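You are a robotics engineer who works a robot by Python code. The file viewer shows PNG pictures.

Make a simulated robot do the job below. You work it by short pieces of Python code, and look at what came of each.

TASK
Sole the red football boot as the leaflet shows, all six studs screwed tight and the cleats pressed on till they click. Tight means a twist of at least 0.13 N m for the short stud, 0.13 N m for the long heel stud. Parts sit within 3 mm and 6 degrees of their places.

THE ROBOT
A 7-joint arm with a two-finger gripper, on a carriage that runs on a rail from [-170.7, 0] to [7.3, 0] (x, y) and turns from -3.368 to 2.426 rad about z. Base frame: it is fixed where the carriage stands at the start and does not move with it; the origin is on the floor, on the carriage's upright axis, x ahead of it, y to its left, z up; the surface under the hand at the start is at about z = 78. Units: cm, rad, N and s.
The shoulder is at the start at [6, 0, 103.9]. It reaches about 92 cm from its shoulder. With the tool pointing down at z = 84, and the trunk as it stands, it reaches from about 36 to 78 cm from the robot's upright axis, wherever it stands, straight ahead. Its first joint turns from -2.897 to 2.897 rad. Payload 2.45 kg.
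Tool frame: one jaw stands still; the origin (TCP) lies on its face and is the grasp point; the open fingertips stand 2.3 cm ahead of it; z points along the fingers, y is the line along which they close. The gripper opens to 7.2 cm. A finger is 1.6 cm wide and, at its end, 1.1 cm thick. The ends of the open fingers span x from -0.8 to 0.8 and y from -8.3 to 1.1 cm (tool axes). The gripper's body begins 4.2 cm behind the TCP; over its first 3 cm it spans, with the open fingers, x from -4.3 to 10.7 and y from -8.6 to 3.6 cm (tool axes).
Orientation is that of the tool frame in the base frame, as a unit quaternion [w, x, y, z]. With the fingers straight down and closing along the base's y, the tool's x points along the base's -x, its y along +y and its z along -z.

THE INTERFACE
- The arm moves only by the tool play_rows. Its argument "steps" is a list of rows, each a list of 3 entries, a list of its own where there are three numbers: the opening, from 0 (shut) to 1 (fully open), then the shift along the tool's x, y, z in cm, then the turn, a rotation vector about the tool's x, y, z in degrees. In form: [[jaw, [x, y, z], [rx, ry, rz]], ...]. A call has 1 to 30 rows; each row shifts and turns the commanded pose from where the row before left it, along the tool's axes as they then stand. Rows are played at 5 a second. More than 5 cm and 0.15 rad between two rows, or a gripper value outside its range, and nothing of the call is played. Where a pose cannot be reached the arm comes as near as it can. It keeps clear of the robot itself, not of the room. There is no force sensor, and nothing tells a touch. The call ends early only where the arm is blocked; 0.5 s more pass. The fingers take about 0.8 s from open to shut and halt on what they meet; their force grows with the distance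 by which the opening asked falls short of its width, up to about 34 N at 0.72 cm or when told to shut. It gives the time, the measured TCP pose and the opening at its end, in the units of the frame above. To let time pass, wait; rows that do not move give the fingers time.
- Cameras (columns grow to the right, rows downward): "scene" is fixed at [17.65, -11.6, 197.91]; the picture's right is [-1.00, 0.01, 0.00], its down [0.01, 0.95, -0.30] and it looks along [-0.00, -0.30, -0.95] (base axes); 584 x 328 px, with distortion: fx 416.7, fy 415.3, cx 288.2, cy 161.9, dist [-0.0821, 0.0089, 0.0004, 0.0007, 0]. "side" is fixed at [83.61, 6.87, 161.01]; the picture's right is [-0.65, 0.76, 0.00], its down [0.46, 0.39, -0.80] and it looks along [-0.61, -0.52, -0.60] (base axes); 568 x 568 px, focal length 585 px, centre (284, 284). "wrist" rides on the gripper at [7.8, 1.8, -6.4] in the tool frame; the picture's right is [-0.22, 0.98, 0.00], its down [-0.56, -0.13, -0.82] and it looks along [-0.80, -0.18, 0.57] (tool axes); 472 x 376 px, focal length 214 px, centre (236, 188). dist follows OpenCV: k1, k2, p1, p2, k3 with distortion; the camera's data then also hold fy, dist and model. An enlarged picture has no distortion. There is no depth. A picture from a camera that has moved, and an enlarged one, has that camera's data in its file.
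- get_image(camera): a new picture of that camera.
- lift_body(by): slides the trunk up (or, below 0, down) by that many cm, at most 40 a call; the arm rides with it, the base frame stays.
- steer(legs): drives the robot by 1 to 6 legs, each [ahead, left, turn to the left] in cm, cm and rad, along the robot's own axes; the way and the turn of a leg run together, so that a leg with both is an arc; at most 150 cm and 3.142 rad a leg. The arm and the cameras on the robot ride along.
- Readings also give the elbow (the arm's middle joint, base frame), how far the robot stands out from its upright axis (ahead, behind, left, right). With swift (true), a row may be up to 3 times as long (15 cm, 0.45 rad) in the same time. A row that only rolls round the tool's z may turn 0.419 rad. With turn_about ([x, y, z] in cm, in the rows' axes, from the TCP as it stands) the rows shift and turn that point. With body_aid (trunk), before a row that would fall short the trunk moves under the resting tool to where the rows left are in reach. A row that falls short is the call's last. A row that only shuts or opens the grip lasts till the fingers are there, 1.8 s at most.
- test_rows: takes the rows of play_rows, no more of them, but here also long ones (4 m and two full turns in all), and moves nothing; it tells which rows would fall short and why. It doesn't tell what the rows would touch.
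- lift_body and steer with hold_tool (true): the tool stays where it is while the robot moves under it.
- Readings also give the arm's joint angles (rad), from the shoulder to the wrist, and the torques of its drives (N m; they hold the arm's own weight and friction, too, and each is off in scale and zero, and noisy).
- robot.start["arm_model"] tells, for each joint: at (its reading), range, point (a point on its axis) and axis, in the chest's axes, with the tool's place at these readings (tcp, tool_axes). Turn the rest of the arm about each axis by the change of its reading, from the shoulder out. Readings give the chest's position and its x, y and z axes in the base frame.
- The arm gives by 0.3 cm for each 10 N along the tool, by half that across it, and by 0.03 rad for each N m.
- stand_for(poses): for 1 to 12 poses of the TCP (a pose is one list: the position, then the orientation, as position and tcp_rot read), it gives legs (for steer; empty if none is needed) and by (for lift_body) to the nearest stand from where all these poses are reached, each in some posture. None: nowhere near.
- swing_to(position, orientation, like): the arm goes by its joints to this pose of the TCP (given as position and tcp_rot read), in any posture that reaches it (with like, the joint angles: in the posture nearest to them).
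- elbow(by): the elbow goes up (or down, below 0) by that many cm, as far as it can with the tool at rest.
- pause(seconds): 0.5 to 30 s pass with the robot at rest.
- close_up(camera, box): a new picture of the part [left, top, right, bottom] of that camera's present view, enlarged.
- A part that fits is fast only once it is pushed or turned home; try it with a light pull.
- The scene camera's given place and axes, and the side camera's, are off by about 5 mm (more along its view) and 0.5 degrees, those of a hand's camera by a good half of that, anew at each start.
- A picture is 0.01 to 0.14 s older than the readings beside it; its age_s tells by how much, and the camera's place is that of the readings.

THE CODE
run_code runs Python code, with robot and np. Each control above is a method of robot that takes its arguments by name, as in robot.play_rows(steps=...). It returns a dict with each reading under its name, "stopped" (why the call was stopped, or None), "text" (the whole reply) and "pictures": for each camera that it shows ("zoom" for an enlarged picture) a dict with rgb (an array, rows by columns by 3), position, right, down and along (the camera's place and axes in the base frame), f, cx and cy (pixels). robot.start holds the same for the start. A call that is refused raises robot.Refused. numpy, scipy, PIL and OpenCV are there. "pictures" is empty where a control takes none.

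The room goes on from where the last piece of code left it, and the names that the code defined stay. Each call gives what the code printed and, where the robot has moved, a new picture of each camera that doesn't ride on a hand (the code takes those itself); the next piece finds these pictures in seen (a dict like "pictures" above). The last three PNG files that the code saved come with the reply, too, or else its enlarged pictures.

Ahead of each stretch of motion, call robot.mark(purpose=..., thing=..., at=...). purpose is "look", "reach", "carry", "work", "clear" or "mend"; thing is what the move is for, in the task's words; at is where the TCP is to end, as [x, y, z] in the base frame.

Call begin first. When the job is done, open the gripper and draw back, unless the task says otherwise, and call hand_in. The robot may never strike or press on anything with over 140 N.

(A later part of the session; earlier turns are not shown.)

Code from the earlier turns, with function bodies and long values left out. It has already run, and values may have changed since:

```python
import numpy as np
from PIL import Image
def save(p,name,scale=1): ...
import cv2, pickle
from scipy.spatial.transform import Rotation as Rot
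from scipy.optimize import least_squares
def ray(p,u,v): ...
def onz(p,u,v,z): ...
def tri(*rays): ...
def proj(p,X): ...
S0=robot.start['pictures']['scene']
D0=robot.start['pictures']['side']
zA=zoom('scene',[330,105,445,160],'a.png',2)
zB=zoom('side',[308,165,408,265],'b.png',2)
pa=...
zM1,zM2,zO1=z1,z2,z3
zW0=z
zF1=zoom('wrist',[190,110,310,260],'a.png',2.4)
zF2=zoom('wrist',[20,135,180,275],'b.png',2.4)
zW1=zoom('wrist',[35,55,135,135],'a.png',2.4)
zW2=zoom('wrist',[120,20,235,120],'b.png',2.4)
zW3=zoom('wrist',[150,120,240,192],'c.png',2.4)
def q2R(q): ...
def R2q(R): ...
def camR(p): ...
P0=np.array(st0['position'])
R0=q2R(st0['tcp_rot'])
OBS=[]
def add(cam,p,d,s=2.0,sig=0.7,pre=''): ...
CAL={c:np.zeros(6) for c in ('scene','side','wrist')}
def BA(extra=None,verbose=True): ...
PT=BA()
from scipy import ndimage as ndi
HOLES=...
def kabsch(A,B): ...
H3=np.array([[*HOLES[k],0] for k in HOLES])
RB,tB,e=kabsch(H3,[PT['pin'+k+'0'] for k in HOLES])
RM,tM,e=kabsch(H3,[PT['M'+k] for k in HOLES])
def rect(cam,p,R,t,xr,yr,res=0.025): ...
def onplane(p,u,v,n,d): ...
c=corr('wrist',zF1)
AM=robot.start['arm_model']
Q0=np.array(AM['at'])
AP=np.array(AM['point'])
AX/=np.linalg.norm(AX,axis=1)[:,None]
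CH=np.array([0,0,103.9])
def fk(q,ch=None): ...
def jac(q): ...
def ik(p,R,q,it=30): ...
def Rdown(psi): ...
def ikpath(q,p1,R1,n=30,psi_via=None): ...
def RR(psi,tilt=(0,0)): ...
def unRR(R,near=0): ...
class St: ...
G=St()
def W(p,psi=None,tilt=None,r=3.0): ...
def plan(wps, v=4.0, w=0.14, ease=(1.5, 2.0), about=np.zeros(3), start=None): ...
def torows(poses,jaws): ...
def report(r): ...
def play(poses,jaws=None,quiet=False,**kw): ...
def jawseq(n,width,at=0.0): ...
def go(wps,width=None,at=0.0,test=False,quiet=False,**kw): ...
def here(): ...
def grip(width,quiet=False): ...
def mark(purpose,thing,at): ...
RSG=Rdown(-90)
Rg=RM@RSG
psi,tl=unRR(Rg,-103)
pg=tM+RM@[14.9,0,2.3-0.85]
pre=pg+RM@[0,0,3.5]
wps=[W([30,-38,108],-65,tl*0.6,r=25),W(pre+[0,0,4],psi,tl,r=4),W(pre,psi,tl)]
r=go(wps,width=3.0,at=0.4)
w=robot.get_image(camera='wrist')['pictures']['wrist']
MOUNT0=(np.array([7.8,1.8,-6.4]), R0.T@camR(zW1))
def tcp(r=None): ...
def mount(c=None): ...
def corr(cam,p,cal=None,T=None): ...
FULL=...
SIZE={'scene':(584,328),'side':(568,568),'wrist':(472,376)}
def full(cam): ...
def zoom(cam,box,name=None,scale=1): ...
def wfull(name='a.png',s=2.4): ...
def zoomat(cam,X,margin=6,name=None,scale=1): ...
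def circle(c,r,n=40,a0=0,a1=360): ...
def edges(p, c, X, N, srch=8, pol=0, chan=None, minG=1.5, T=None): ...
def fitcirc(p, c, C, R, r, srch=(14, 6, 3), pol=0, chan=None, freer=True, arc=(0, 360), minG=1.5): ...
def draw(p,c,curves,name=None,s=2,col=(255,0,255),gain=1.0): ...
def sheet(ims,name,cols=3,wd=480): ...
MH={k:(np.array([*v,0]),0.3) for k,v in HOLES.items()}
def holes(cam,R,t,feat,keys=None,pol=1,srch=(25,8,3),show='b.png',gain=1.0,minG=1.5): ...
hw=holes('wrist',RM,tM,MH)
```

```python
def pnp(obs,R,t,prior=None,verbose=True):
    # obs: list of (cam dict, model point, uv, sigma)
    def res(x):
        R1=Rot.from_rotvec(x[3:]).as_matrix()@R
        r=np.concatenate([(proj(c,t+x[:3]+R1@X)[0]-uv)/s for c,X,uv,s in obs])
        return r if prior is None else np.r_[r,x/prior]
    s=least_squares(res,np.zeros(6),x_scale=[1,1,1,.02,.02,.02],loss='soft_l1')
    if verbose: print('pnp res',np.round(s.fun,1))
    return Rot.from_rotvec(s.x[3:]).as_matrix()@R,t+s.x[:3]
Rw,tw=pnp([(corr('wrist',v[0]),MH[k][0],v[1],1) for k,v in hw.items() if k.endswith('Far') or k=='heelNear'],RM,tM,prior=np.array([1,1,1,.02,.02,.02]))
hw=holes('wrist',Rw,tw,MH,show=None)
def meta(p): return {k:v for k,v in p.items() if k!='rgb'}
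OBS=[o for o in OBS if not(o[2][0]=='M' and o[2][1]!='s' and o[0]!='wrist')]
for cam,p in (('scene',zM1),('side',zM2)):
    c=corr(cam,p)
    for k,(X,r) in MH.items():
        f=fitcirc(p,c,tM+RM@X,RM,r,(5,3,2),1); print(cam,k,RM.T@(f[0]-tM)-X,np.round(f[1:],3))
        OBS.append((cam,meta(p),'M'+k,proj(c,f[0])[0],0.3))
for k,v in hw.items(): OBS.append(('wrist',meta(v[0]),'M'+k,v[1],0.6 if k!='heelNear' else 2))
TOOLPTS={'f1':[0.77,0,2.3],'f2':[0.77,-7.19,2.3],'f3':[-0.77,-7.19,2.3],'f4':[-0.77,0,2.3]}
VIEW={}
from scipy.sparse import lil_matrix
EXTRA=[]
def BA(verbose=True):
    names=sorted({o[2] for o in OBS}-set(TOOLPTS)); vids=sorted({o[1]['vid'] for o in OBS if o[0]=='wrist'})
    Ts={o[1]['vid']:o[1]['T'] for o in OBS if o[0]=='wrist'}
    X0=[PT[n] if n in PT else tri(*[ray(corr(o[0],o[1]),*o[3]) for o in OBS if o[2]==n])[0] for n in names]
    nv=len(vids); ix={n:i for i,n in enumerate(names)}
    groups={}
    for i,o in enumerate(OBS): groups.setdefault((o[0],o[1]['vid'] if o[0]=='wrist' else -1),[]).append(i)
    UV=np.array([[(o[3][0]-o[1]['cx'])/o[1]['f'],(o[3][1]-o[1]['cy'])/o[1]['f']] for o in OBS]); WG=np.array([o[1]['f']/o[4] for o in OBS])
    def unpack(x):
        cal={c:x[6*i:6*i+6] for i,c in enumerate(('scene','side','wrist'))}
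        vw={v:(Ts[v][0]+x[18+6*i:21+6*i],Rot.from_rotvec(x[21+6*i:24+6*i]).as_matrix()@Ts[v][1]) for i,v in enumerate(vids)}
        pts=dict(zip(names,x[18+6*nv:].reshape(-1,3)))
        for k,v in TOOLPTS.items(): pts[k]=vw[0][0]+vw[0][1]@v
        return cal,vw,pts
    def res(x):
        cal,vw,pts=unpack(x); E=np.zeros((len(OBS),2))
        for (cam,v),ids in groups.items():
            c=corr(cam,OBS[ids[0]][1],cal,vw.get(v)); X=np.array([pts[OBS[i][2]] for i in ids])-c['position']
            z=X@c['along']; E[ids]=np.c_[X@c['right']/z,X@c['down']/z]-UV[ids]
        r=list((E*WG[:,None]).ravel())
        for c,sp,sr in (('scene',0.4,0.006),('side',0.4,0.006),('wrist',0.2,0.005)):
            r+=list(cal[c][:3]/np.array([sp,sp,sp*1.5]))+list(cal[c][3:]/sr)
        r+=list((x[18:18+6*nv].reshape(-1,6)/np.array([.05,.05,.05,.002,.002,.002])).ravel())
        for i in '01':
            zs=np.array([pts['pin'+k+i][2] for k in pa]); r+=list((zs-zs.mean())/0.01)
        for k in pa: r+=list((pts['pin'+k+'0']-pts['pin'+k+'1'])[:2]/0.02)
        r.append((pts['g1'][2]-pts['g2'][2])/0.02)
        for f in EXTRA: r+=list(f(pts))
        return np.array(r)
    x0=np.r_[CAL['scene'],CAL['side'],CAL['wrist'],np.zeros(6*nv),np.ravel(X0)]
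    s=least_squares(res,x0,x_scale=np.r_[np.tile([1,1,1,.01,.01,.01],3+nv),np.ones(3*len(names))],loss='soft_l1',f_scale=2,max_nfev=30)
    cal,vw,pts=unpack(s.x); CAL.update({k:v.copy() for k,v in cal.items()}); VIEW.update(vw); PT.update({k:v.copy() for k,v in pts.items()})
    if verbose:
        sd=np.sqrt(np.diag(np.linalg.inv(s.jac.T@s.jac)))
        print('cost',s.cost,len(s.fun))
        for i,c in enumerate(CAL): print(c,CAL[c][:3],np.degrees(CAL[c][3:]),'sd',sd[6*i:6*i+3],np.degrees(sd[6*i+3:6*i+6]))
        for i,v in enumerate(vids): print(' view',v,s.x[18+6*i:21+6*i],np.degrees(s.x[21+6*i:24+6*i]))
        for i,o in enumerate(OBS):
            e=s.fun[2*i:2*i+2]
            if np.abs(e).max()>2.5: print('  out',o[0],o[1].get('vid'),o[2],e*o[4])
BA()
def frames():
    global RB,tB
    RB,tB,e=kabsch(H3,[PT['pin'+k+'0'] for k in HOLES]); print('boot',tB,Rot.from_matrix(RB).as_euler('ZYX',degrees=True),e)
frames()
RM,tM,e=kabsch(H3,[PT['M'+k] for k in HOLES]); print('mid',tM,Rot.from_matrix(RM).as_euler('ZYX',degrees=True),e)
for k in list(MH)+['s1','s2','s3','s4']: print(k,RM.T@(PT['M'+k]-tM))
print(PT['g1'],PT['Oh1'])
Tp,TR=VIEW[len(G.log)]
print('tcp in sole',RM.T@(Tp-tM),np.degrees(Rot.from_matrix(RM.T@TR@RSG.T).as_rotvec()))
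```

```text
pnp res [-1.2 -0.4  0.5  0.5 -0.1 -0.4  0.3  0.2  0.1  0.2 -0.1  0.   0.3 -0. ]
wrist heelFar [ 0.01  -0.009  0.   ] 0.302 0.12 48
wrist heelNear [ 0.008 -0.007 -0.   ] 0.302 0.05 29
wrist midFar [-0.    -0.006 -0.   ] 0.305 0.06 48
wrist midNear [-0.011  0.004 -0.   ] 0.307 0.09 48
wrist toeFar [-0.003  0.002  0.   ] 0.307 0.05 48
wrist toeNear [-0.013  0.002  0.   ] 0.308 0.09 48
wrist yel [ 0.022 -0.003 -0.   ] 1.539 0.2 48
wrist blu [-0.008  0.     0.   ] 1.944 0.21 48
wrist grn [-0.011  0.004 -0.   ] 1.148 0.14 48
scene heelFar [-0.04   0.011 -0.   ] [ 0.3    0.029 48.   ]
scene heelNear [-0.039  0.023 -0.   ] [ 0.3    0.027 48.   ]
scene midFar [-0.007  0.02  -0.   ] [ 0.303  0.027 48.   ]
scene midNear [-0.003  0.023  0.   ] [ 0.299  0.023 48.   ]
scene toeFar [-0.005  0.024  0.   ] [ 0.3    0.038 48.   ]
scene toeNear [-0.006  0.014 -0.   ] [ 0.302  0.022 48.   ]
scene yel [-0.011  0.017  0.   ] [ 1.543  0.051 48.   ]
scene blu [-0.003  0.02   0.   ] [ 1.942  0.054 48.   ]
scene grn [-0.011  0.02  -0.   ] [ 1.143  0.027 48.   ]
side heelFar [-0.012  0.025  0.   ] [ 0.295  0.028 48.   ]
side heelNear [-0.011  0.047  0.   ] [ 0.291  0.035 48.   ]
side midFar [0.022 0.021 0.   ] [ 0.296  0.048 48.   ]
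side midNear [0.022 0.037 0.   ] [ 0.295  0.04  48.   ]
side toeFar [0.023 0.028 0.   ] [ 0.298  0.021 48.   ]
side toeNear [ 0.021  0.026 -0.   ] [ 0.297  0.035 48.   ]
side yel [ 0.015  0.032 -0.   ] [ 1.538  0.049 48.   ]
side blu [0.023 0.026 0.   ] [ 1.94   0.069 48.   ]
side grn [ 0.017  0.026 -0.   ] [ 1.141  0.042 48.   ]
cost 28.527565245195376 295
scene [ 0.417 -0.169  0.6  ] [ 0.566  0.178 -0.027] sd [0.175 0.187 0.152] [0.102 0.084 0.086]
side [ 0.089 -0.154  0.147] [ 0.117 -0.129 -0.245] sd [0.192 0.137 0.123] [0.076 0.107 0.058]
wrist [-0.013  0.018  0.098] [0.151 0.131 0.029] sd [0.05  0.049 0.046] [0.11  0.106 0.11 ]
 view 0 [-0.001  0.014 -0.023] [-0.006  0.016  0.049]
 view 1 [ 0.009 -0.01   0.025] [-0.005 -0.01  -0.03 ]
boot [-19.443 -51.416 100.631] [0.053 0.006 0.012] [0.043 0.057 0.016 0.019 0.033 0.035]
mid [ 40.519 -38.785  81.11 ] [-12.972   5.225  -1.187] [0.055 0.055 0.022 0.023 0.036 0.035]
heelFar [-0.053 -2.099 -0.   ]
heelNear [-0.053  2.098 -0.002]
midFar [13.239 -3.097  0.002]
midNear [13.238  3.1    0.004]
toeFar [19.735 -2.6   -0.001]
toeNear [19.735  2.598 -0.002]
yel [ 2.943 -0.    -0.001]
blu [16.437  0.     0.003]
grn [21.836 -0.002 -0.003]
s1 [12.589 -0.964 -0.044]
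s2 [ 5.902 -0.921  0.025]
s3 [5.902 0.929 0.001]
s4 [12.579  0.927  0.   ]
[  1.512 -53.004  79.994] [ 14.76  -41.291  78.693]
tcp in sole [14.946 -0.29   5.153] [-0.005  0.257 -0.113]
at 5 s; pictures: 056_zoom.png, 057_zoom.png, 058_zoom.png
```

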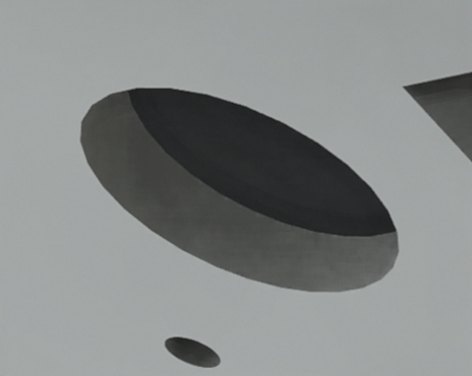

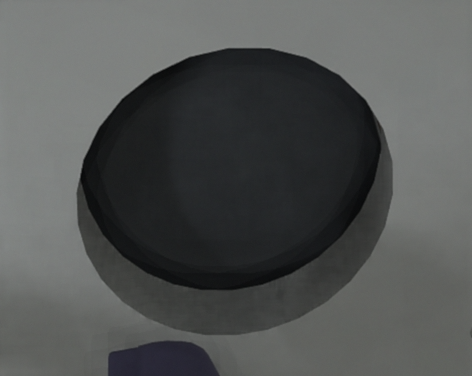

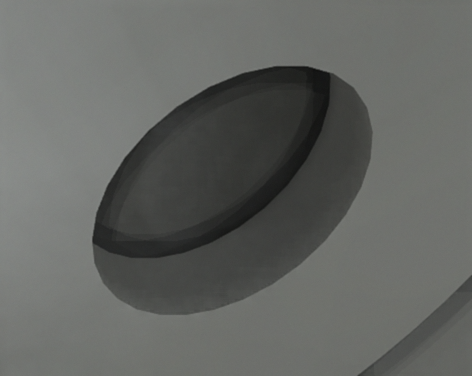

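```python
HOLES={'heelFar':(0,-2.1),'heelNear':(0,2.1),'midFar':(13.3,-3.1),'midNear':(13.3,3.1),'toeFar':(19.8,-2.6),'toeNear':(19.8,2.6)}
H3=np.array([[*HOLES[k],0] for k in HOLES])
MH={k:(np.array([*v,0]),0.3) for k,v in HOLES.items()}
MH.update({'yel':(np.array([3.0,0,0]),1.545),'blu':(np.array([16.5,0,0]),1.945),'grn':(np.array([21.9,0,0]),1.145)})
frames()
RM,tM,e=kabsch(H3,[PT['M'+k] for k in HOLES]); print(e)
p=hw['blu'][0];c=corr('wrist',p,T=VIEW[1])
for th in (0.8,0.9,1.0):
    f=fitcirc(p,c,tM+RM@[16.5,0,-th],RM,1.945,(12,6,3),1,arc=(210,330),freer=False); print(th,RM.T@(f[0]-tM))
zY1=zoom('scene',[368,178,466,232]); zY2=zoom('side',[375,250,470,345])
zC1=zoom('scene',[150,112,248,167]); zC2=zoom('side',[115,360,210,455])
Tp,TR=VIEW[1]
d=tM+RM@[14.93,0,2.3+0.45]-Tp; print(d)
go([W(G.p+d,G.psi+0.1,G.tilt+[0,-0.25])],v=1.5)
def partpose(feat,R,t,keys=None,show=None,**kw):
    h=holes('wrist',R,t,feat,keys,show=show,**kw)
    return pnp([(corr('wrist',v[0]),feat[k][0],v[1],1) for k,v in h.items() if v[2][3]>=40 and v[2][2]<0.6],R,t,prior=np.array([1,1,1,.05,.05,.05]))+(h,)
Rw,tw,h=partpose(MH,RM,tM)
p,R=tcp(); print('tcp in sole',Rw.T@(p-tw),np.degrees(Rot.from_matrix(Rw.T@R@RSG.T).as_rotvec()))
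z=zoom('wrist',[130,70,330,230],'a.png',2)
```

```text
boot [-19.503 -51.416 100.631] [0.053 0.006 0.012] [0.019 0.007 0.009 0.012 0.008 0.007]
[0.007 0.007 0.004 0.004 0.005 0.006]
0.8 [16.503  0.155 -0.8  ]
0.9 [16.499  0.076 -0.9  ]
1.0 [16.496 -0.002 -1.   ]
[-0.233  0.3   -2.391]
t 6.1 pos [ 55.24 -42.02  82.57] err [ 0.1   0.   -0.02] rot err [ 0.01 -0.02 -0.07] w 3.01 stopped None
   q [0.375, 1.237, -0.717, 1.119, 0.354, 1.281, 0.358] tq [0.8, -28.94, -5.76, -6.62, -0.13, -0.09, 0.03] elbow [41.52, -16.95, 114.59] chest [0.0, -0.02, 103.92]
wrist heelFar [-0.049 -0.047 -0.   ] 0.307 0.09 48
wrist midFar [ 0.058 -0.078  0.   ] 0.31 0.05 48
wrist midNear [ 0.059 -0.013  0.   ] 0.312 0.06 48
wrist toeFar [ 0.127 -0.083  0.   ] 0.311 0.04 48
wrist toeNear [ 0.128 -0.024  0.   ] 0.313 0.06 48
wrist yel [-0.027 -0.031  0.   ] 1.562 0.19 48
wrist blu [ 0.09  -0.051 -0.   ] 1.972 0.19 40
wrist grn [ 0.153 -0.057 -0.   ] 1.164 0.17 48
pnp res [-0.  -0.  -0.   0.  -0.  -0.   0.   0.  -0.   0.   0.   0.1  0.1 -0.1 -0.  -0.   0.1  0.   0.1 -0.  -0.  -0. ]
tcp in sole [14.847  0.059  2.734] [ 0.079 -0.303 -0.073]
at 6 s; pictures: scene, side, a.png
```

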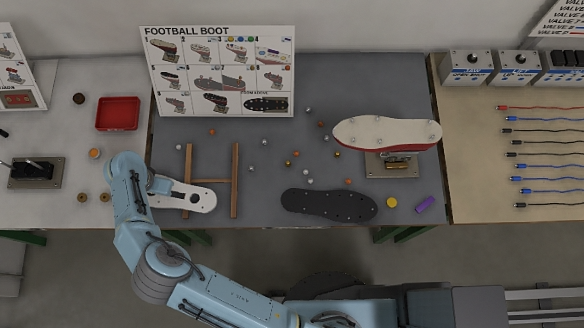

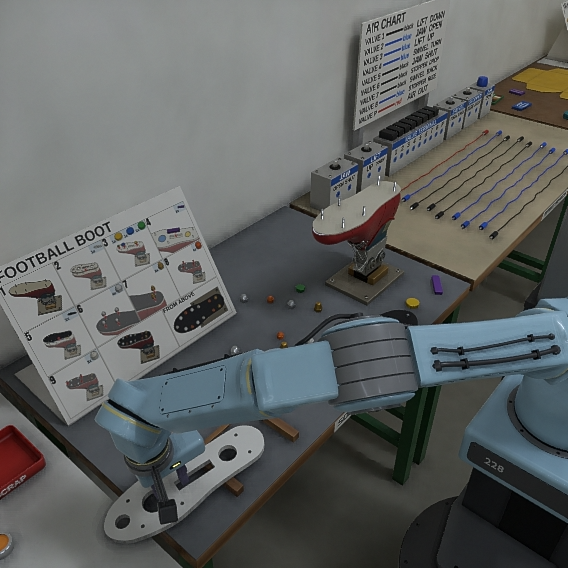

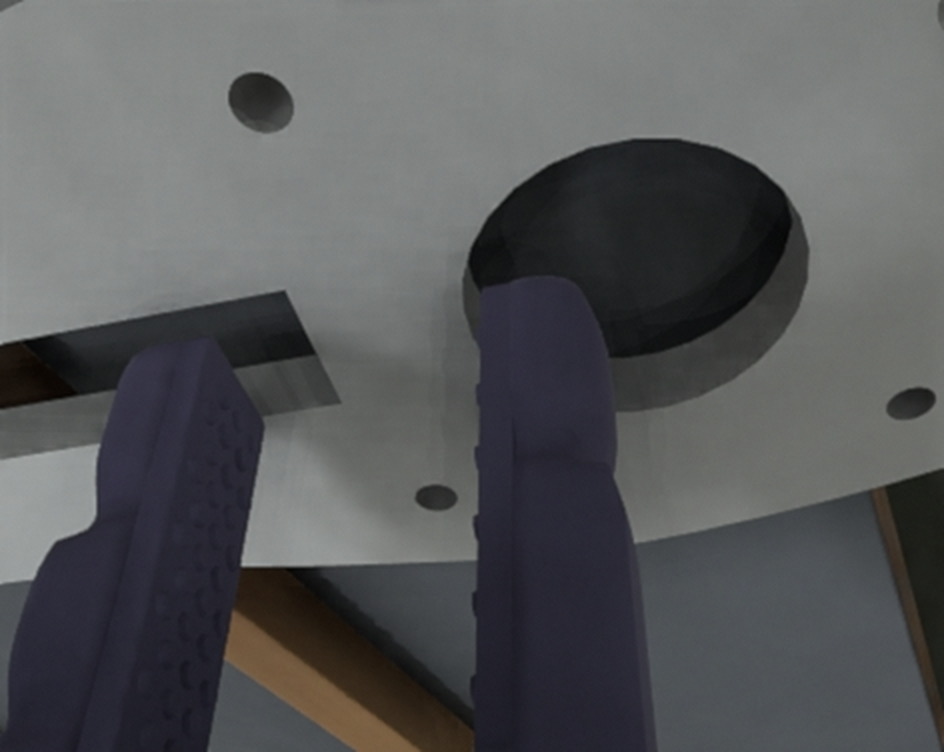

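```python
for k,v in h.items():
    if v[2][3]>=46: OBS.append(('wrist',meta(v[0]),'M'+k,v[1],0.6))
d=Rw@(np.array([14.87,0.02,1.45])-Rw.T@(p-tw))
go([W(G.p+d)],v=0.8,quiet=True)
grip(0)
mark('carry','midsole',[-19.5+14.7,-51.4,103.1])
go([W(G.p+[0,0,5])],v=2.5)
p,R=tcp()
Rh=R@RSG.T; th=p-Rh@[14.7,0,1.45]
Rh,th,h=partpose(MH,Rh,th,srch=(35,8,3))
print('tcp in sole',Rh.T@(p-th),np.degrees(Rot.from_matrix(Rh.T@R@RSG.T).as_rotvec()))
wfull()
```

```text
t 7.9 pos [ 55.06 -42.2   81.34] err [ 0.03 -0.14  0.03] rot err [ 0.   -0.02 -0.24] w 1.96 stopped None
   q [0.379, 1.255, -0.71, 1.122, 0.368, 1.258, 0.36] tq [0.4, -28.85, -6.0, -6.79, -0.21, -0.01, 0.11] elbow [41.62, -17.01, 114.03] chest [0.0, -0.02, 103.92]
t 9.1 pos [ 55.11 -42.21  86.28] err [ 0.08 -0.15 -0.03] rot err [ 0.   -0.02 -0.24] w 1.92 stopped None
   q [0.361, 1.187, -0.756, 1.127, 0.326, 1.353, 0.326] tq [0.14, -29.63, -6.15, -6.93, -0.29, 0.0, 0.04] elbow [41.31, -16.15, 116.47] chest [0.0, -0.02, 103.87]
wrist heelFar [-0.041 -0.022 -0.   ] 0.306 0.06 48
wrist midFar [0.025 0.017 0.   ] 0.305 0.05 48
wrist midNear [0.043 0.002 0.   ] 0.307 0.05 48
wrist toeFar [-0.006  0.037 -0.   ] 0.305 0.08 48
wrist toeNear [ 0.002  0.007 -0.   ] 0.306 0.08 48
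wrist yel [ 0.001 -0.008 -0.   ] 1.557 0.21 48
wrist blu [0.023 0.018 0.   ] 1.94 0.25 38
wrist grn [-0.024  0.029 -0.   ] 1.141 0.17 48
pnp res [ 0.1  0.1  0.  -0.  -0.  -0.  -0.  -0.1 -0.  -0.  -0.  -0.   0.   0.1  0.   0.   0.  -0.   0.1 -0. ]
tcp in sole [14.672  0.02   1.486] [ 0.082 -0.238  0.131]
at 9 s; pictures: scene, side, a.png
```

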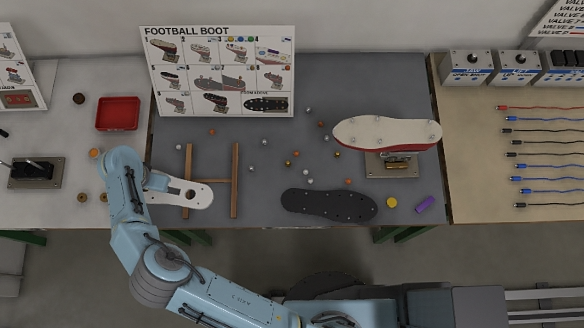

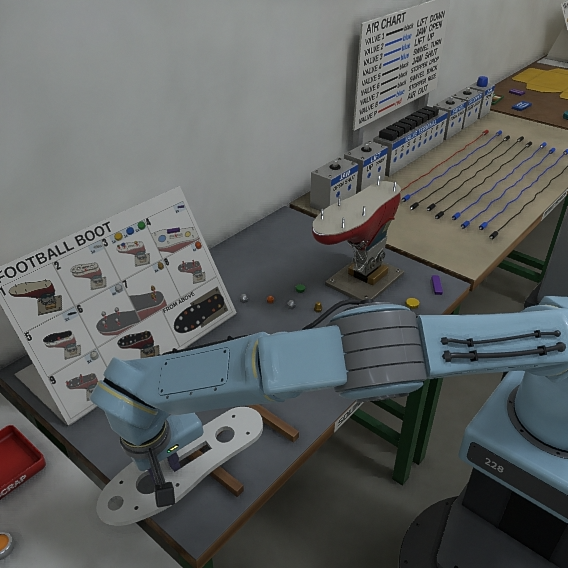

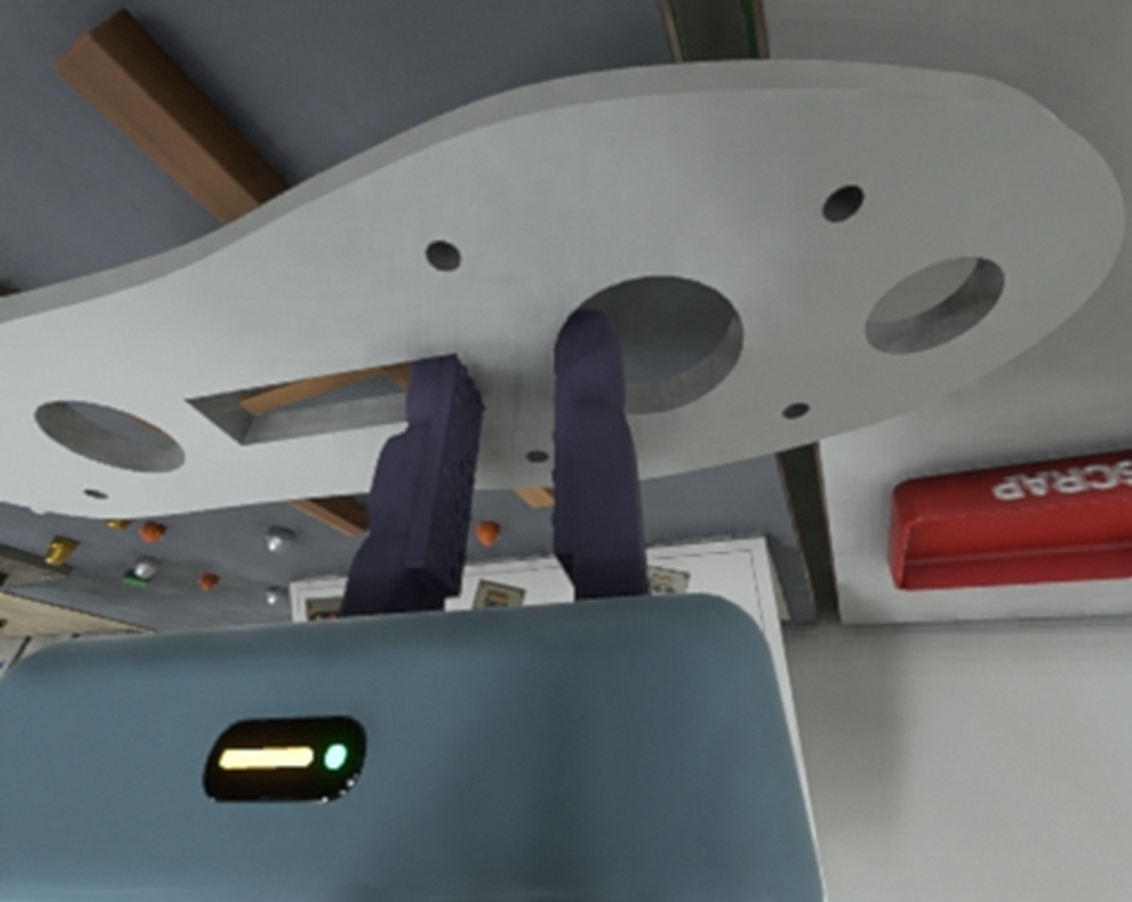

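```python
def inhand(Rp,tp_):
    p,R=tcp(); return R.T@Rp,R.T@(tp_-p)
def toolfor(Rp,tp_,H):
    R=Rp@H[0].T; return tp_-R@H[1],R
HM=inhand(Rh,th)
RBn=Rot.from_euler('z',Rot.from_matrix(RB).as_euler('ZYX')[0]).as_matrix()
pt,Rt=toolfor(RBn,tB+[0,0,1.0+6.5],HM); psi,tl=unRR(Rt,-90); print(pt,psi,tl)
wps=[W([42,-44,pt[2]+1],-99,tl,r=18),W(pt+[6,1,1],psi,tl,r=6),W(pt,psi,tl)]
go(wps,test=True)
go(wps,v=3.5,ease=(2.5,3))
wfull()
z=zoomat('scene',np.array([[-24,-56,104],[6,-46,104]]),name='b.png',scale=2)
z=zoomat('side',np.array([[-24,-56,112],[6,-46,100],[6,-56,100],[-24,-46,100]]),name='c.png',scale=2)
```

```text
[ -4.832 -51.383 109.617] -89.81595360885676 [ 0.083 -0.237]
20 every row is in reach
t 14.1 pos [ -4.89 -51.46 109.66] err [-0.06 -0.08  0.04] rot err [-0.08  0.24 -0.02] w 1.92 stopped None
   q [1.274, 0.572, -0.78, 1.552, 0.019, 1.412, -0.967] tq [-0.3, -19.88, -4.4, -8.95, -0.18, -0.28, 0.15] elbow [10.69, -24.0, 136.55] chest [-0.02, -0.02, 103.79]
at 14 s; pictures: scene, side, a.png, b.png, c.png
```

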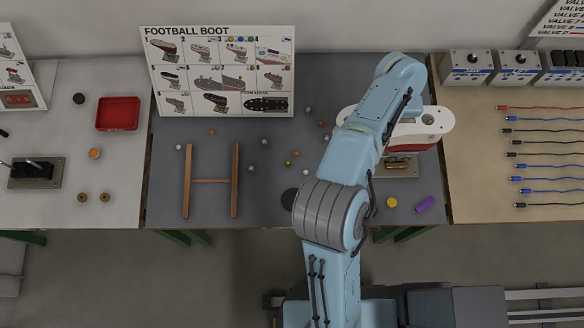

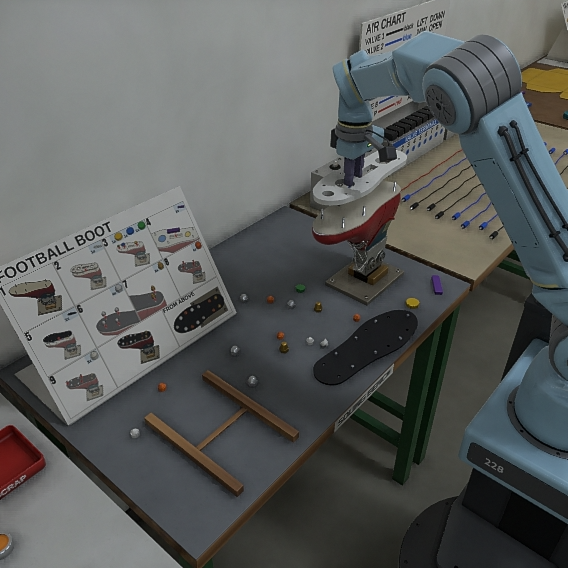

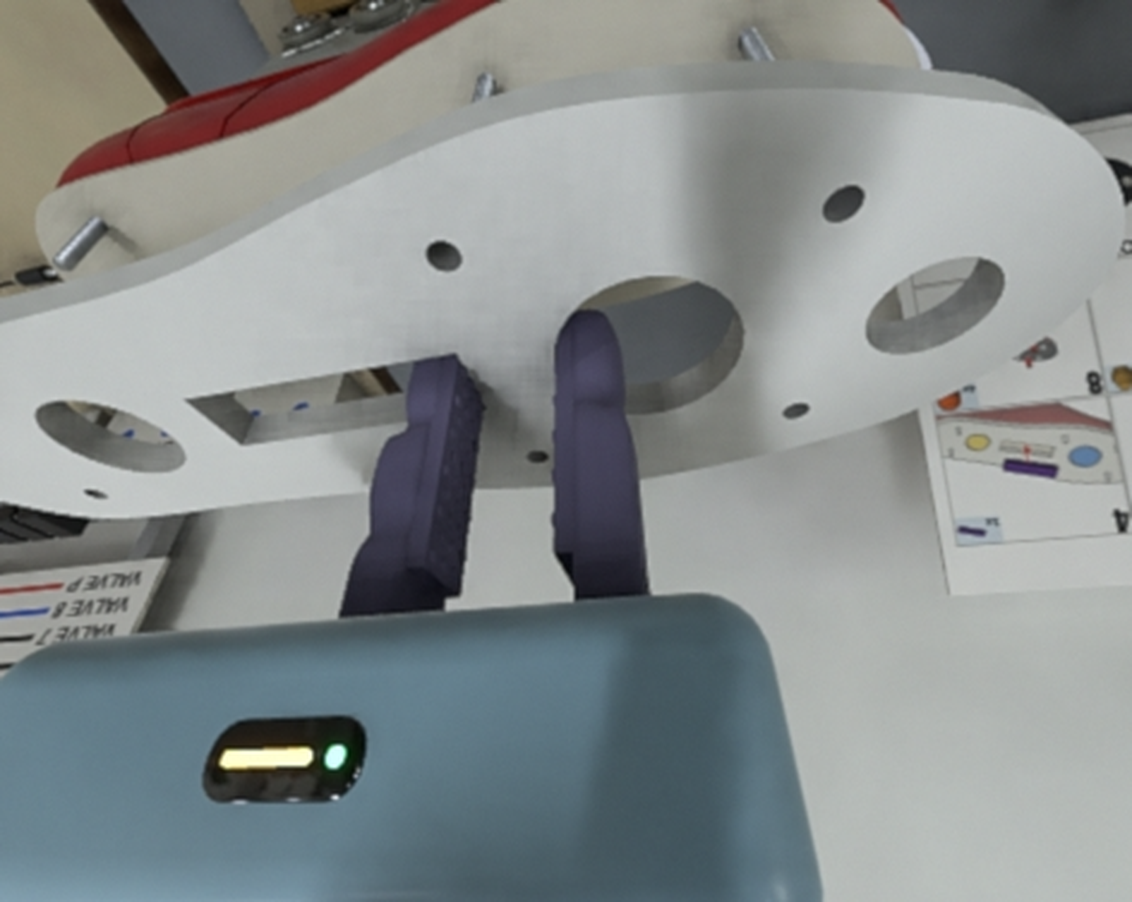

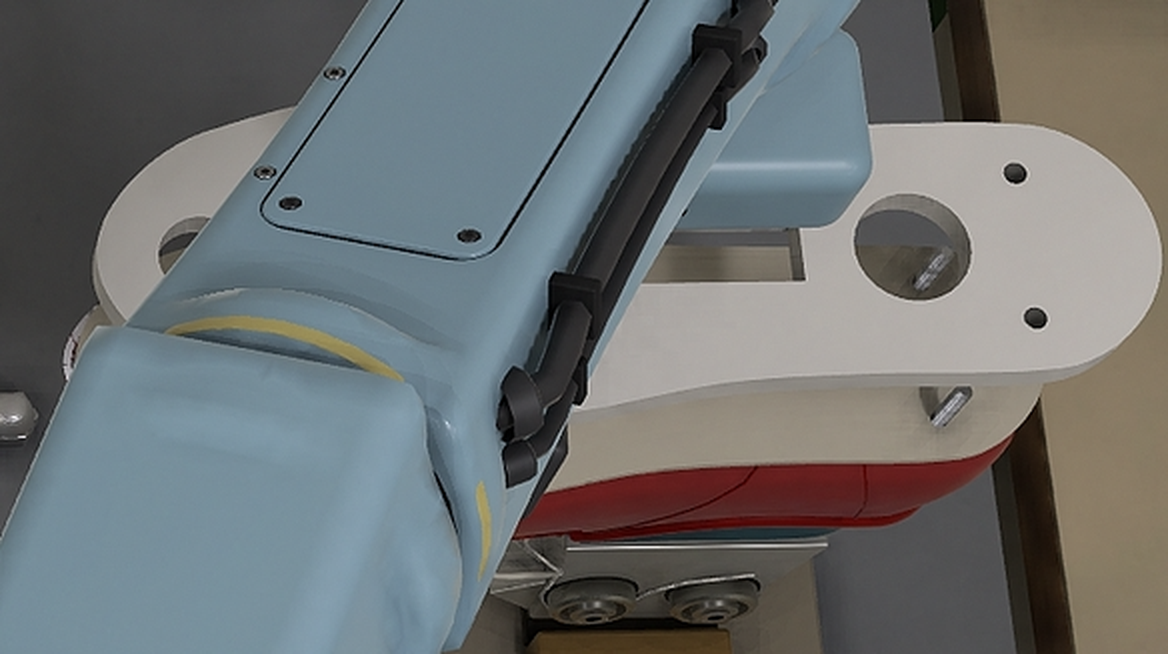

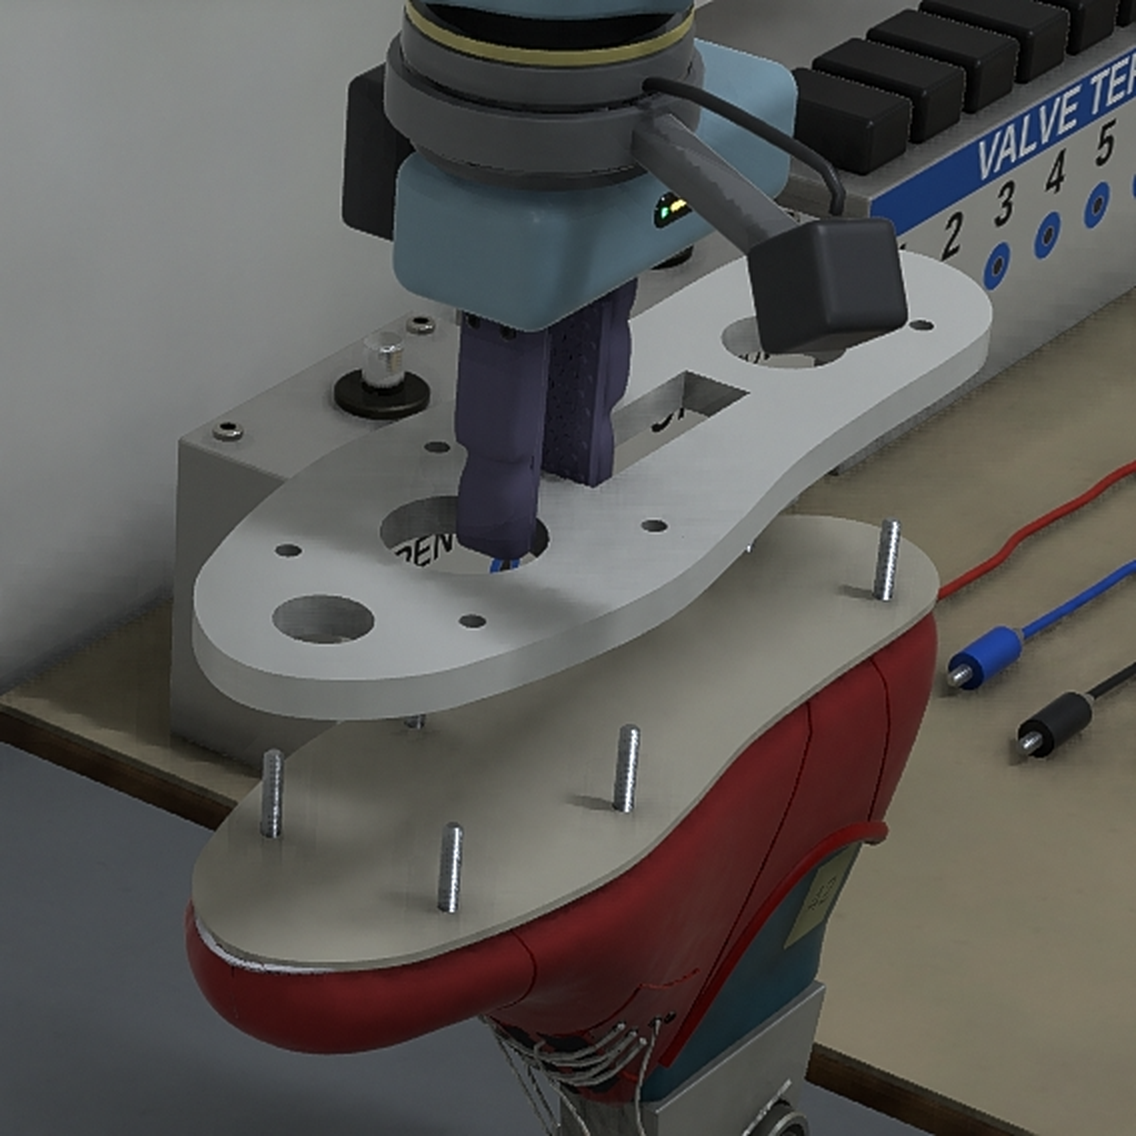

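```python
p,R=tcp(); Rh=R@HM[0]; th=p+R@HM[1]
Rh,th,h=partpose(MH,Rh,th,srch=(12,5,3)); HM=inhand(Rh,th)
print('tcp in sole',Rh.T@(p-th),np.degrees(Rot.from_matrix(Rh.T@R@RSG.T).as_rotvec()))
hs=holes('side',Rh,th,MH,['heelNear','midFar','midNear','toeFar','toeNear','grn'],srch=(8,4,2),show=None)
hc=holes('scene',Rh,th,MH,['heelNear','heelFar','yel'],srch=(8,4,2),show=None)
def cyl(c,C,r,h,n=8,z0=0):
    v=c['position']-C; a=np.arctan2(v[1],v[0]); da=np.arccos(r/np.hypot(v[0],v[1]))
    X=[];N=[];T=[]
    for s in (-1,1):
        nn=np.array([np.cos(a+s*da),np.sin(a+s*da),0])
        for z in np.linspace(z0,h,n): X.append(C+r*nn+[0,0,z]);N.append(nn);T.append([0,0,1.])
    Xa,Na=circle(C,r,9,np.degrees(a)-65,np.degrees(a)+65)
    return np.r_[X,Xa],np.r_[N,Na],np.r_[T,np.cross(Na,[0,0,1.])]
ims=[];PZ={}
for cam,ks in (('wrist',['heelNear','midNear','toeNear']),('side',['heelNear','midNear','toeNear']),('scene',['heelNear'])):
    for k in ks:
        C=tB+RB@MH[k][0]; z=zoomat(cam,np.array([C,C+[0,0,2.1]]),4); c=corr(cam,z); PZ[cam,k]=z
        uv=proj(c,C+[0,0,1])[0]; 
        im=draw(z,c,[cyl(c,C,0.25,1.9)[0],circle(C+[0,0,2.1],0.15,8)[0]],s=3)
        hh=330 if cam=='wrist' else 130
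        u,v=(uv*3).astype(int); im=np.pad(im,((hh,hh),(hh,hh),(0,0)))[v:v+2*hh,u:u+2*hh]; ims.append(im)
sheet(ims,'a.png',cols=3)
```

```text
wrist heelFar [0.01  0.003 0.   ] 0.306 0.09 48
wrist midFar [ 0.002 -0.005  0.   ] 0.306 0.06 48
wrist midNear [ 0.003 -0.004  0.   ] 0.308 0.05 48
wrist toeFar [ 0.004 -0.005  0.   ] 0.308 0.05 48
wrist toeNear [ 0.005 -0.005 -0.   ] 0.309 0.06 48
wrist yel [ 0.007 -0.001 -0.   ] 1.55 0.15 48
wrist blu [ 0.004 -0.005 -0.   ] 1.952 0.23 38
wrist grn [ 0.006 -0.006 -0.   ] 1.151 0.16 48
pnp res [ 0.1  0.1  0.1 -0.1 -0.  -0.   0.   0.1  0.  -0.  -0.1 -0.  -0.1  0.   0.  -0.  -0.   0.  -0.  -0. ]
tcp in sole [14.668  0.023  1.485] [ 0.072 -0.222  0.134]
side heelNear [0.157 0.234 0.   ] 0.293 0.04 48
side midFar [0.123 0.246 0.   ] 0.295 0.03 48
side midNear [0.126 0.23  0.   ] 0.296 0.03 48
side toeFar [ 0.112  0.242 -0.   ] 0.297 0.02 48
side toeNear [ 0.112  0.23  -0.   ] 0.298 0.04 48
side grn [ 0.106  0.236 -0.   ] 1.144 0.06 48
scene heelNear [ 0.063  0.198 -0.   ] 0.301 0.05 48
scene heelFar [0.055 0.213 0.   ] 0.304 0.03 48
scene yel [0.057 0.201 0.   ] 1.546 0.05 48
at 14 s; pictures: a.png
```

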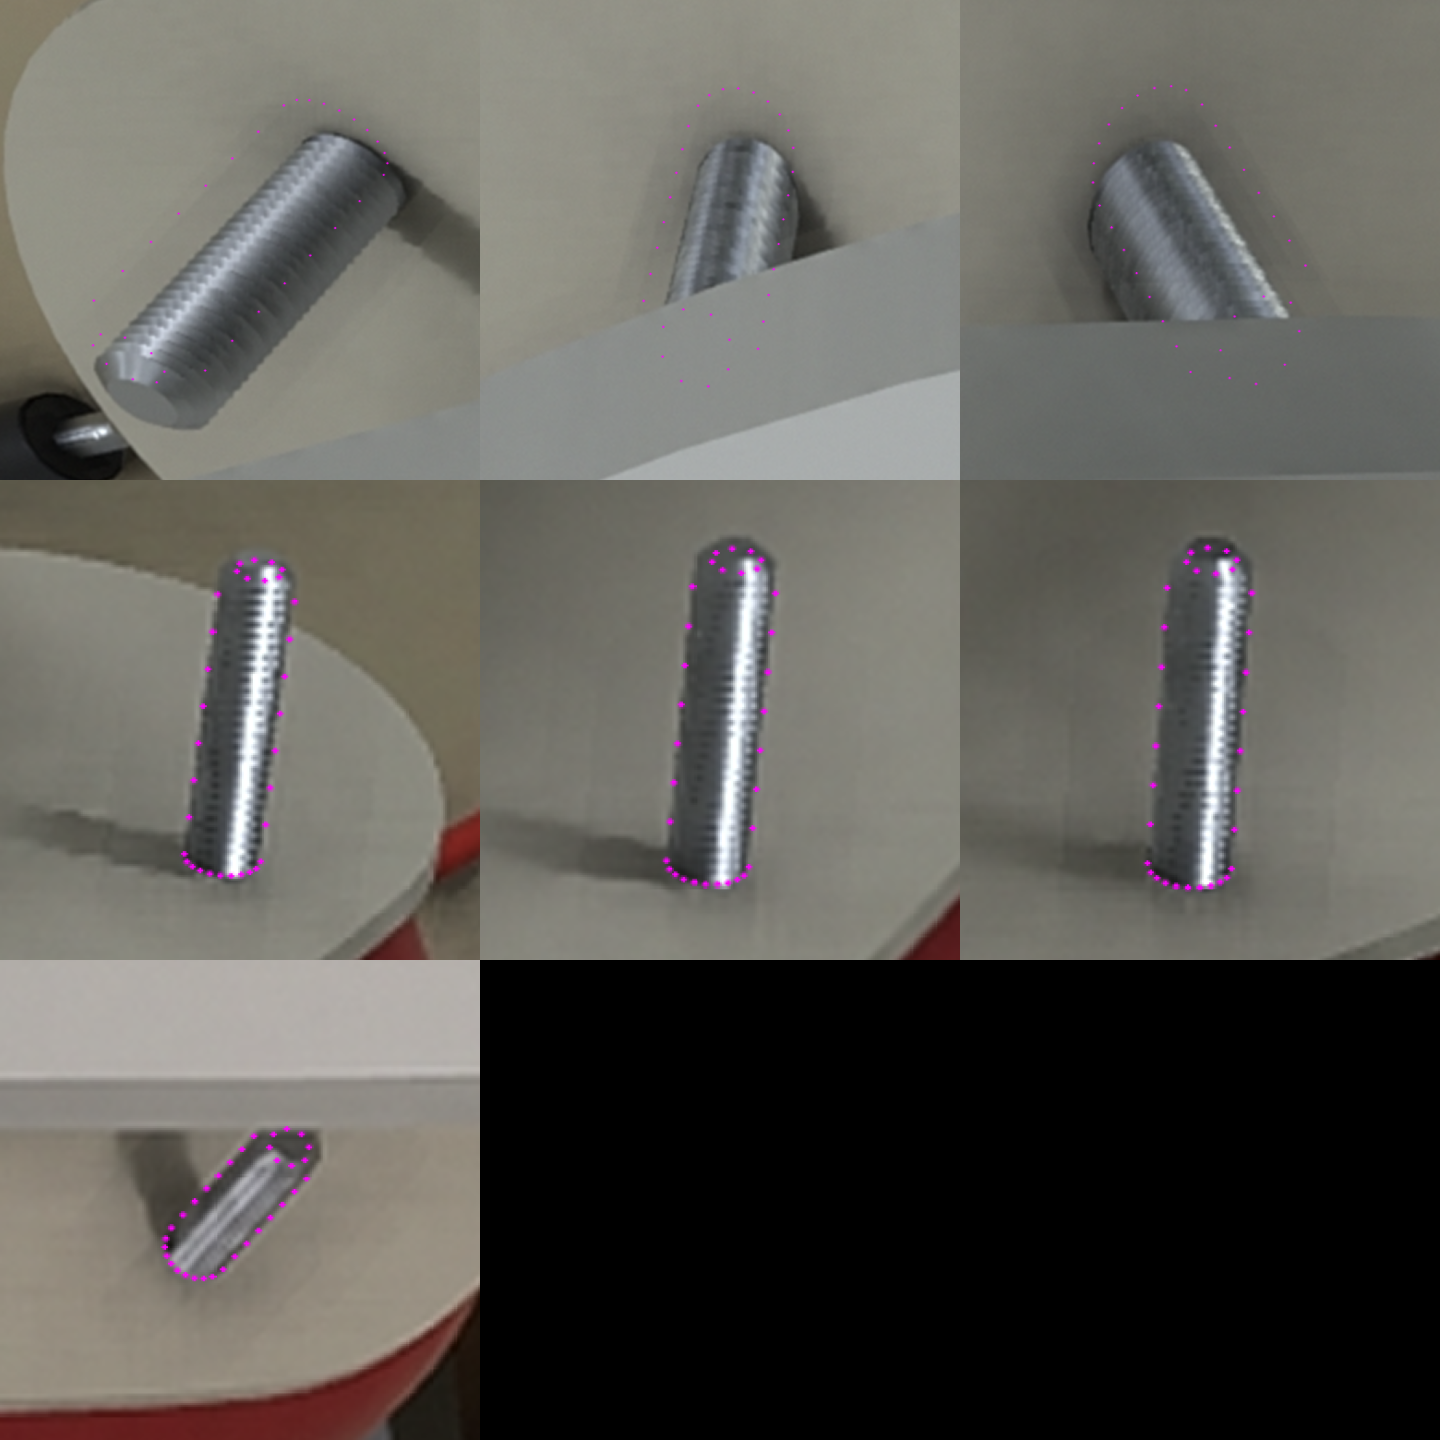

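```python
def fitmodel(p,c,mod,x0,srch=(14,6,3),pol=0,chan=None,minG=1.5,prior=None):
    x=np.array(x0,float)
    for s in srch:
        X,N,T=mod(x); e,n,ok=edges(p,c,X,N,s,pol,chan,minG,T=T)
        if ok.sum()<6: return None
        f=lambda y:np.r_[((proj(c,mod(y)[0])-e)*n).sum(1)[ok],[] if prior is None else (y-x0)/prior]
        so=least_squares(f,x,loss='cauchy',f_scale=max(0.5,s/8)); x=so.x
    return x,float(np.median(np.abs(so.fun))),int(ok.sum()),len(ok)
vid=len(G.log)
for k,v in h.items():
    if v[2][3]>=46: OBS.append(('wrist',meta(v[0]),'A'+k,v[1],0.5))
for cam,hh in (('side',hs),('scene',hc)):
    for k,v in hh.items(): OBS.append((cam,meta(v[0]),'A'+k,v[1],0.3))
for k in MH: PT['A'+k]=th+Rh@MH[k][0]
OBS=[o for o in OBS if o[2]!='Ablu']
def rigid(pre,keys,feat):
    A=np.array([feat[k][0] for k in keys])
    def f(pts):
        B=np.array([pts[pre+k] for k in keys]); R,t,_=kabsch(A,B); return ((A@R.T+t-B)/0.005).ravel()
    return f
EXTRA[:]=[rigid('A',[k for k in MH if k!='blu'],MH),rigid('M',list(MH),MH),rigid('pin',[k+'0' for k in HOLES],{k+'0':MH[k] for k in HOLES})]
ims=[]
OBS=[o for o in OBS if not(o[2].startswith('pin') and o[2].endswith('0') and o[0]!='wrist')]
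OBS=[(o[0],o[1],o[2],o[3],2.0) if o[2].startswith('pin') and o[2].endswith('1') else o for o in OBS]
for cam,z,ks,hmax,x0,sr in [('wrist',PZ['wrist','heelNear'],['heelNear'],1.9,[-.1,-.22],(8,4,2)),('wrist',PZ['wrist','midNear'],['midNear'],0.9,[-.05,-.22],(8,4,2)),('wrist',PZ['wrist','toeNear'],['toeNear'],0.9,[-.05,-.22],(8,4,2)),('side',zB,HOLES,1.9,[0,0],(2,1.5)),('scene',zA,HOLES,1.9,[0,0],(2,1.5))]:
    c=corr(cam,z)
    for k in ks:
        C=tB+RB@MH[k][0]; mod=lambda x:cyl(c,C+[x[0],x[1],0],0.25,hmax,z0=0.1)
        f=fitmodel(z,c,mod,x0,sr,pol=0); print(cam,k,f)
        OBS.append((cam,meta(z),'pin'+k+'0',proj(c,C+[*f[0],0])[0],1.0 if cam=='wrist' else 0.4))
        if cam=='wrist': ims.append(draw(z,c,[mod(f[0])[0]],s=1))
sheet(ims,'a.png')
BA(); frames()
ks=[k for k in MH if k!='blu']
RA,tA,e=kabsch([MH[k][0] for k in ks],[PT['A'+k] for k in ks])
print('held',tA,Rot.from_matrix(RA).as_euler('ZYX',degrees=True))
for k in HOLES: print(k,PT['A'+k]-PT['pin'+k+'0'])
print(PT['g1'],PT['Oh1'])
```

```text
wrist heelNear (array([-0.096, -0.195]), 0.31050140647315727, 25, 25)
wrist midNear (array([-0.054, -0.216]), 0.21755991929184576, 21, 25)
wrist toeNear (array([-0.018, -0.198]), 0.4790566578213541, 23, 25)
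side heelFar (array([0.023, 0.017]), 0.22617500044791566, 23, 25)
side heelNear (array([0.02 , 0.006]), 0.11195734348615416, 25, 25)
side midFar (array([0.011, 0.021]), 0.12686521827442848, 23, 25)
side midNear (array([0.01 , 0.007]), 0.09381347209099154, 25, 25)
side toeFar (array([0.   , 0.006]), 0.14233181546676876, 25, 25)
side toeNear (array([0.004, 0.013]), 0.15595860782573423, 24, 25)
scene heelFar (array([-0.016, -0.023]), 0.49477571373986956, 25, 25)
scene heelNear (array([-0.033, -0.022]), 0.23851073737731543, 25, 25)
scene midFar (array([-0.035,  0.002]), 0.3178190112810809, 24, 25)
scene midNear (array([-0.035, -0.023]), 0.2675860965378021, 25, 25)
scene toeFar (array([ 0.004, -0.108]), 0.30448803206633357, 25, 25)
scene toeNear (array([ 0.003, -0.114]), 0.3631208117996471, 23, 25)
cost 43.96586076110513 428
scene [ 0.562 -0.194  0.508] [ 0.571  0.088 -0.096] sd [0.129 0.148 0.068] [0.078 0.061 0.061]
side [ 0.15  -0.126  0.04 ] [ 0.145 -0.189 -0.279] sd [0.138 0.105 0.061] [0.056 0.074 0.044]
wrist [0.035 0.018 0.09 ] [ 0.112  0.202 -0.003] sd [0.038 0.04  0.039] [0.088 0.08  0.075]
 view 0 [-0.017 -0.028  0.009] [-0.034 -0.002  0.043]
 view 1 [ 0.055 -0.01   0.07 ] [-0.016 -0.042 -0.021]
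 view 2 [-0.062 -0.018 -0.044] [0.014 0.02  0.029]
 view 6 [ 0.033  0.07  -0.026] [ 0.018 -0.005 -0.034]
  out scene None pintoeFar0 [0.466 1.529]
  out scene None pintoeNear0 [0.324 1.709]
boot [-19.495 -51.502 100.668] [0.085 0.006 0.02 ] [0.    0.002 0.002 0.003 0.002 0.003]
held [-19.519 -51.392 108.217] [ 0.068  0.213 -0.08 ]
heelFar [-0.024  0.112  7.552]
heelNear [-0.021  0.108  7.546]
midFar [-0.025  0.104  7.508]
midNear [-0.021  0.109  7.495]
toeFar [-0.026  0.106  7.482]
toeNear [-0.027  0.103  7.473]
[  1.552 -53.057  80.036] [ 14.795 -41.322  78.73 ]
at 14 s; pictures: a.png
```

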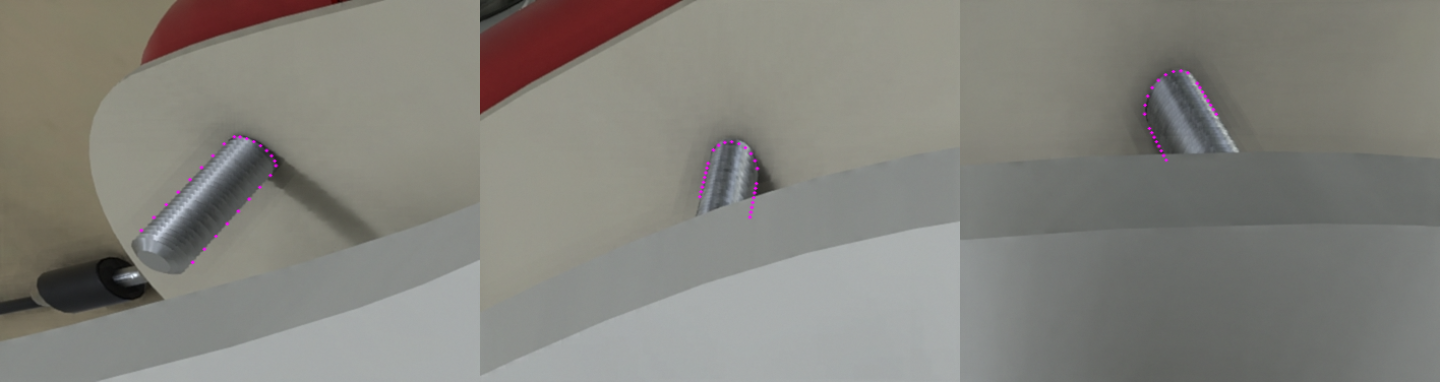

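```python
OBS=[o for o in OBS if not(o[0]=='scene' and o[2] in('pintoeFar0','pintoeNear0'))]
RBn=Rot.from_euler('z',Rot.from_matrix(RB).as_euler('ZYX')[0]).as_matrix()
def relmove(Rcur,tcur,Rdes,tdes,pcur=None):
    # new commanded pose that takes a held part from its measured pose to the desired one
    dR=Rdes@Rcur.T; p=tcp()[0] if pcur is None else pcur
    dp=tdes+dR@(p-tcur)-p; psi,tl=unRR(dR@RR(G.psi,G.tilt),G.psi); return G.p+dp,psi,tl
pt,psi,tl=relmove(RA,tA,RBn,tB+[0,0,3.55]); print(pt-G.p,psi,tl)
go([W(pt,psi,tl)],v=1.6)
def heldpose(feat,H,side,scene,wk=None,srch=(8,4,2),minG=1.5,gain=1.0,pol=1):
    p,R=tcp(); Rh=R@H[0]; th=p+R@H[1]
    import io,contextlib
    with contextlib.redirect_stdout(io.StringIO()):
        hs=holes('side',Rh,th,feat,side,srch=srch,show='b.png',minG=minG,gain=gain,pol=pol); hc=holes('scene',Rh,th,feat,scene,srch=srch,show='c.png',minG=minG,gain=gain,pol=pol)
    ob=[(corr(cam,v[0]),feat[k][0],v[1],0.25) for cam,hh in (('side',hs),('scene',hc)) for k,v in hh.items() if v[2][3]>=40 and v[2][2]<0.25 and abs(v[2][1]-feat[k][1])<0.03]
    print('used',len(ob))
    Rh,th=pnp(ob,Rh,th,prior=np.array([.15,.15,.15,.003,.003,.003]))
    for k in HOLES: print(k,RBn.T@(th+Rh@feat[k][0]-tB)-[*HOLES[k],0])
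    return Rh,th
RA,tA=heldpose(MH,HM,['heelNear','midFar','midNear','toeFar','toeNear','grn'],['heelNear','heelFar','yel'])
```

```text
[ 0.019 -0.108 -3.945] -89.79867580433934 [ 0.163 -0.45 ]
t 15.4 pos [ -4.86 -51.55 105.72] err [-0.05 -0.06  0.05] rot err [ 0.   -0.2  -0.04] w 1.92 stopped None
   q [1.29, 0.613, -0.754, 1.611, 0.101, 1.307, -0.963] tq [0.08, -21.02, -4.54, -8.53, -0.13, -0.24, 0.12] elbow [10.62, -25.33, 135.41] chest [-0.01, -0.02, 103.78]
used 9
pnp res [ 0.5  0.3 -0.3  0.2  0.3 -0.1 -0.1  0.1  0.1 -0.1 -0.3 -0.1  0.6 -0.7 -0.1 -0.1 -0.4  0.4  0.7  0.2  0.2 -0.7  0.3  0.3]
heelFar [ 0.089 -0.046  3.484]
heelNear [ 0.089 -0.046  3.482]
midFar [ 0.088 -0.046  3.569]
midNear [ 0.089 -0.046  3.567]
toeFar [ 0.088 -0.046  3.611]
toeNear [ 0.088 -0.046  3.609]
at 15 s; pictures: scene, side, b.png, c.png
```

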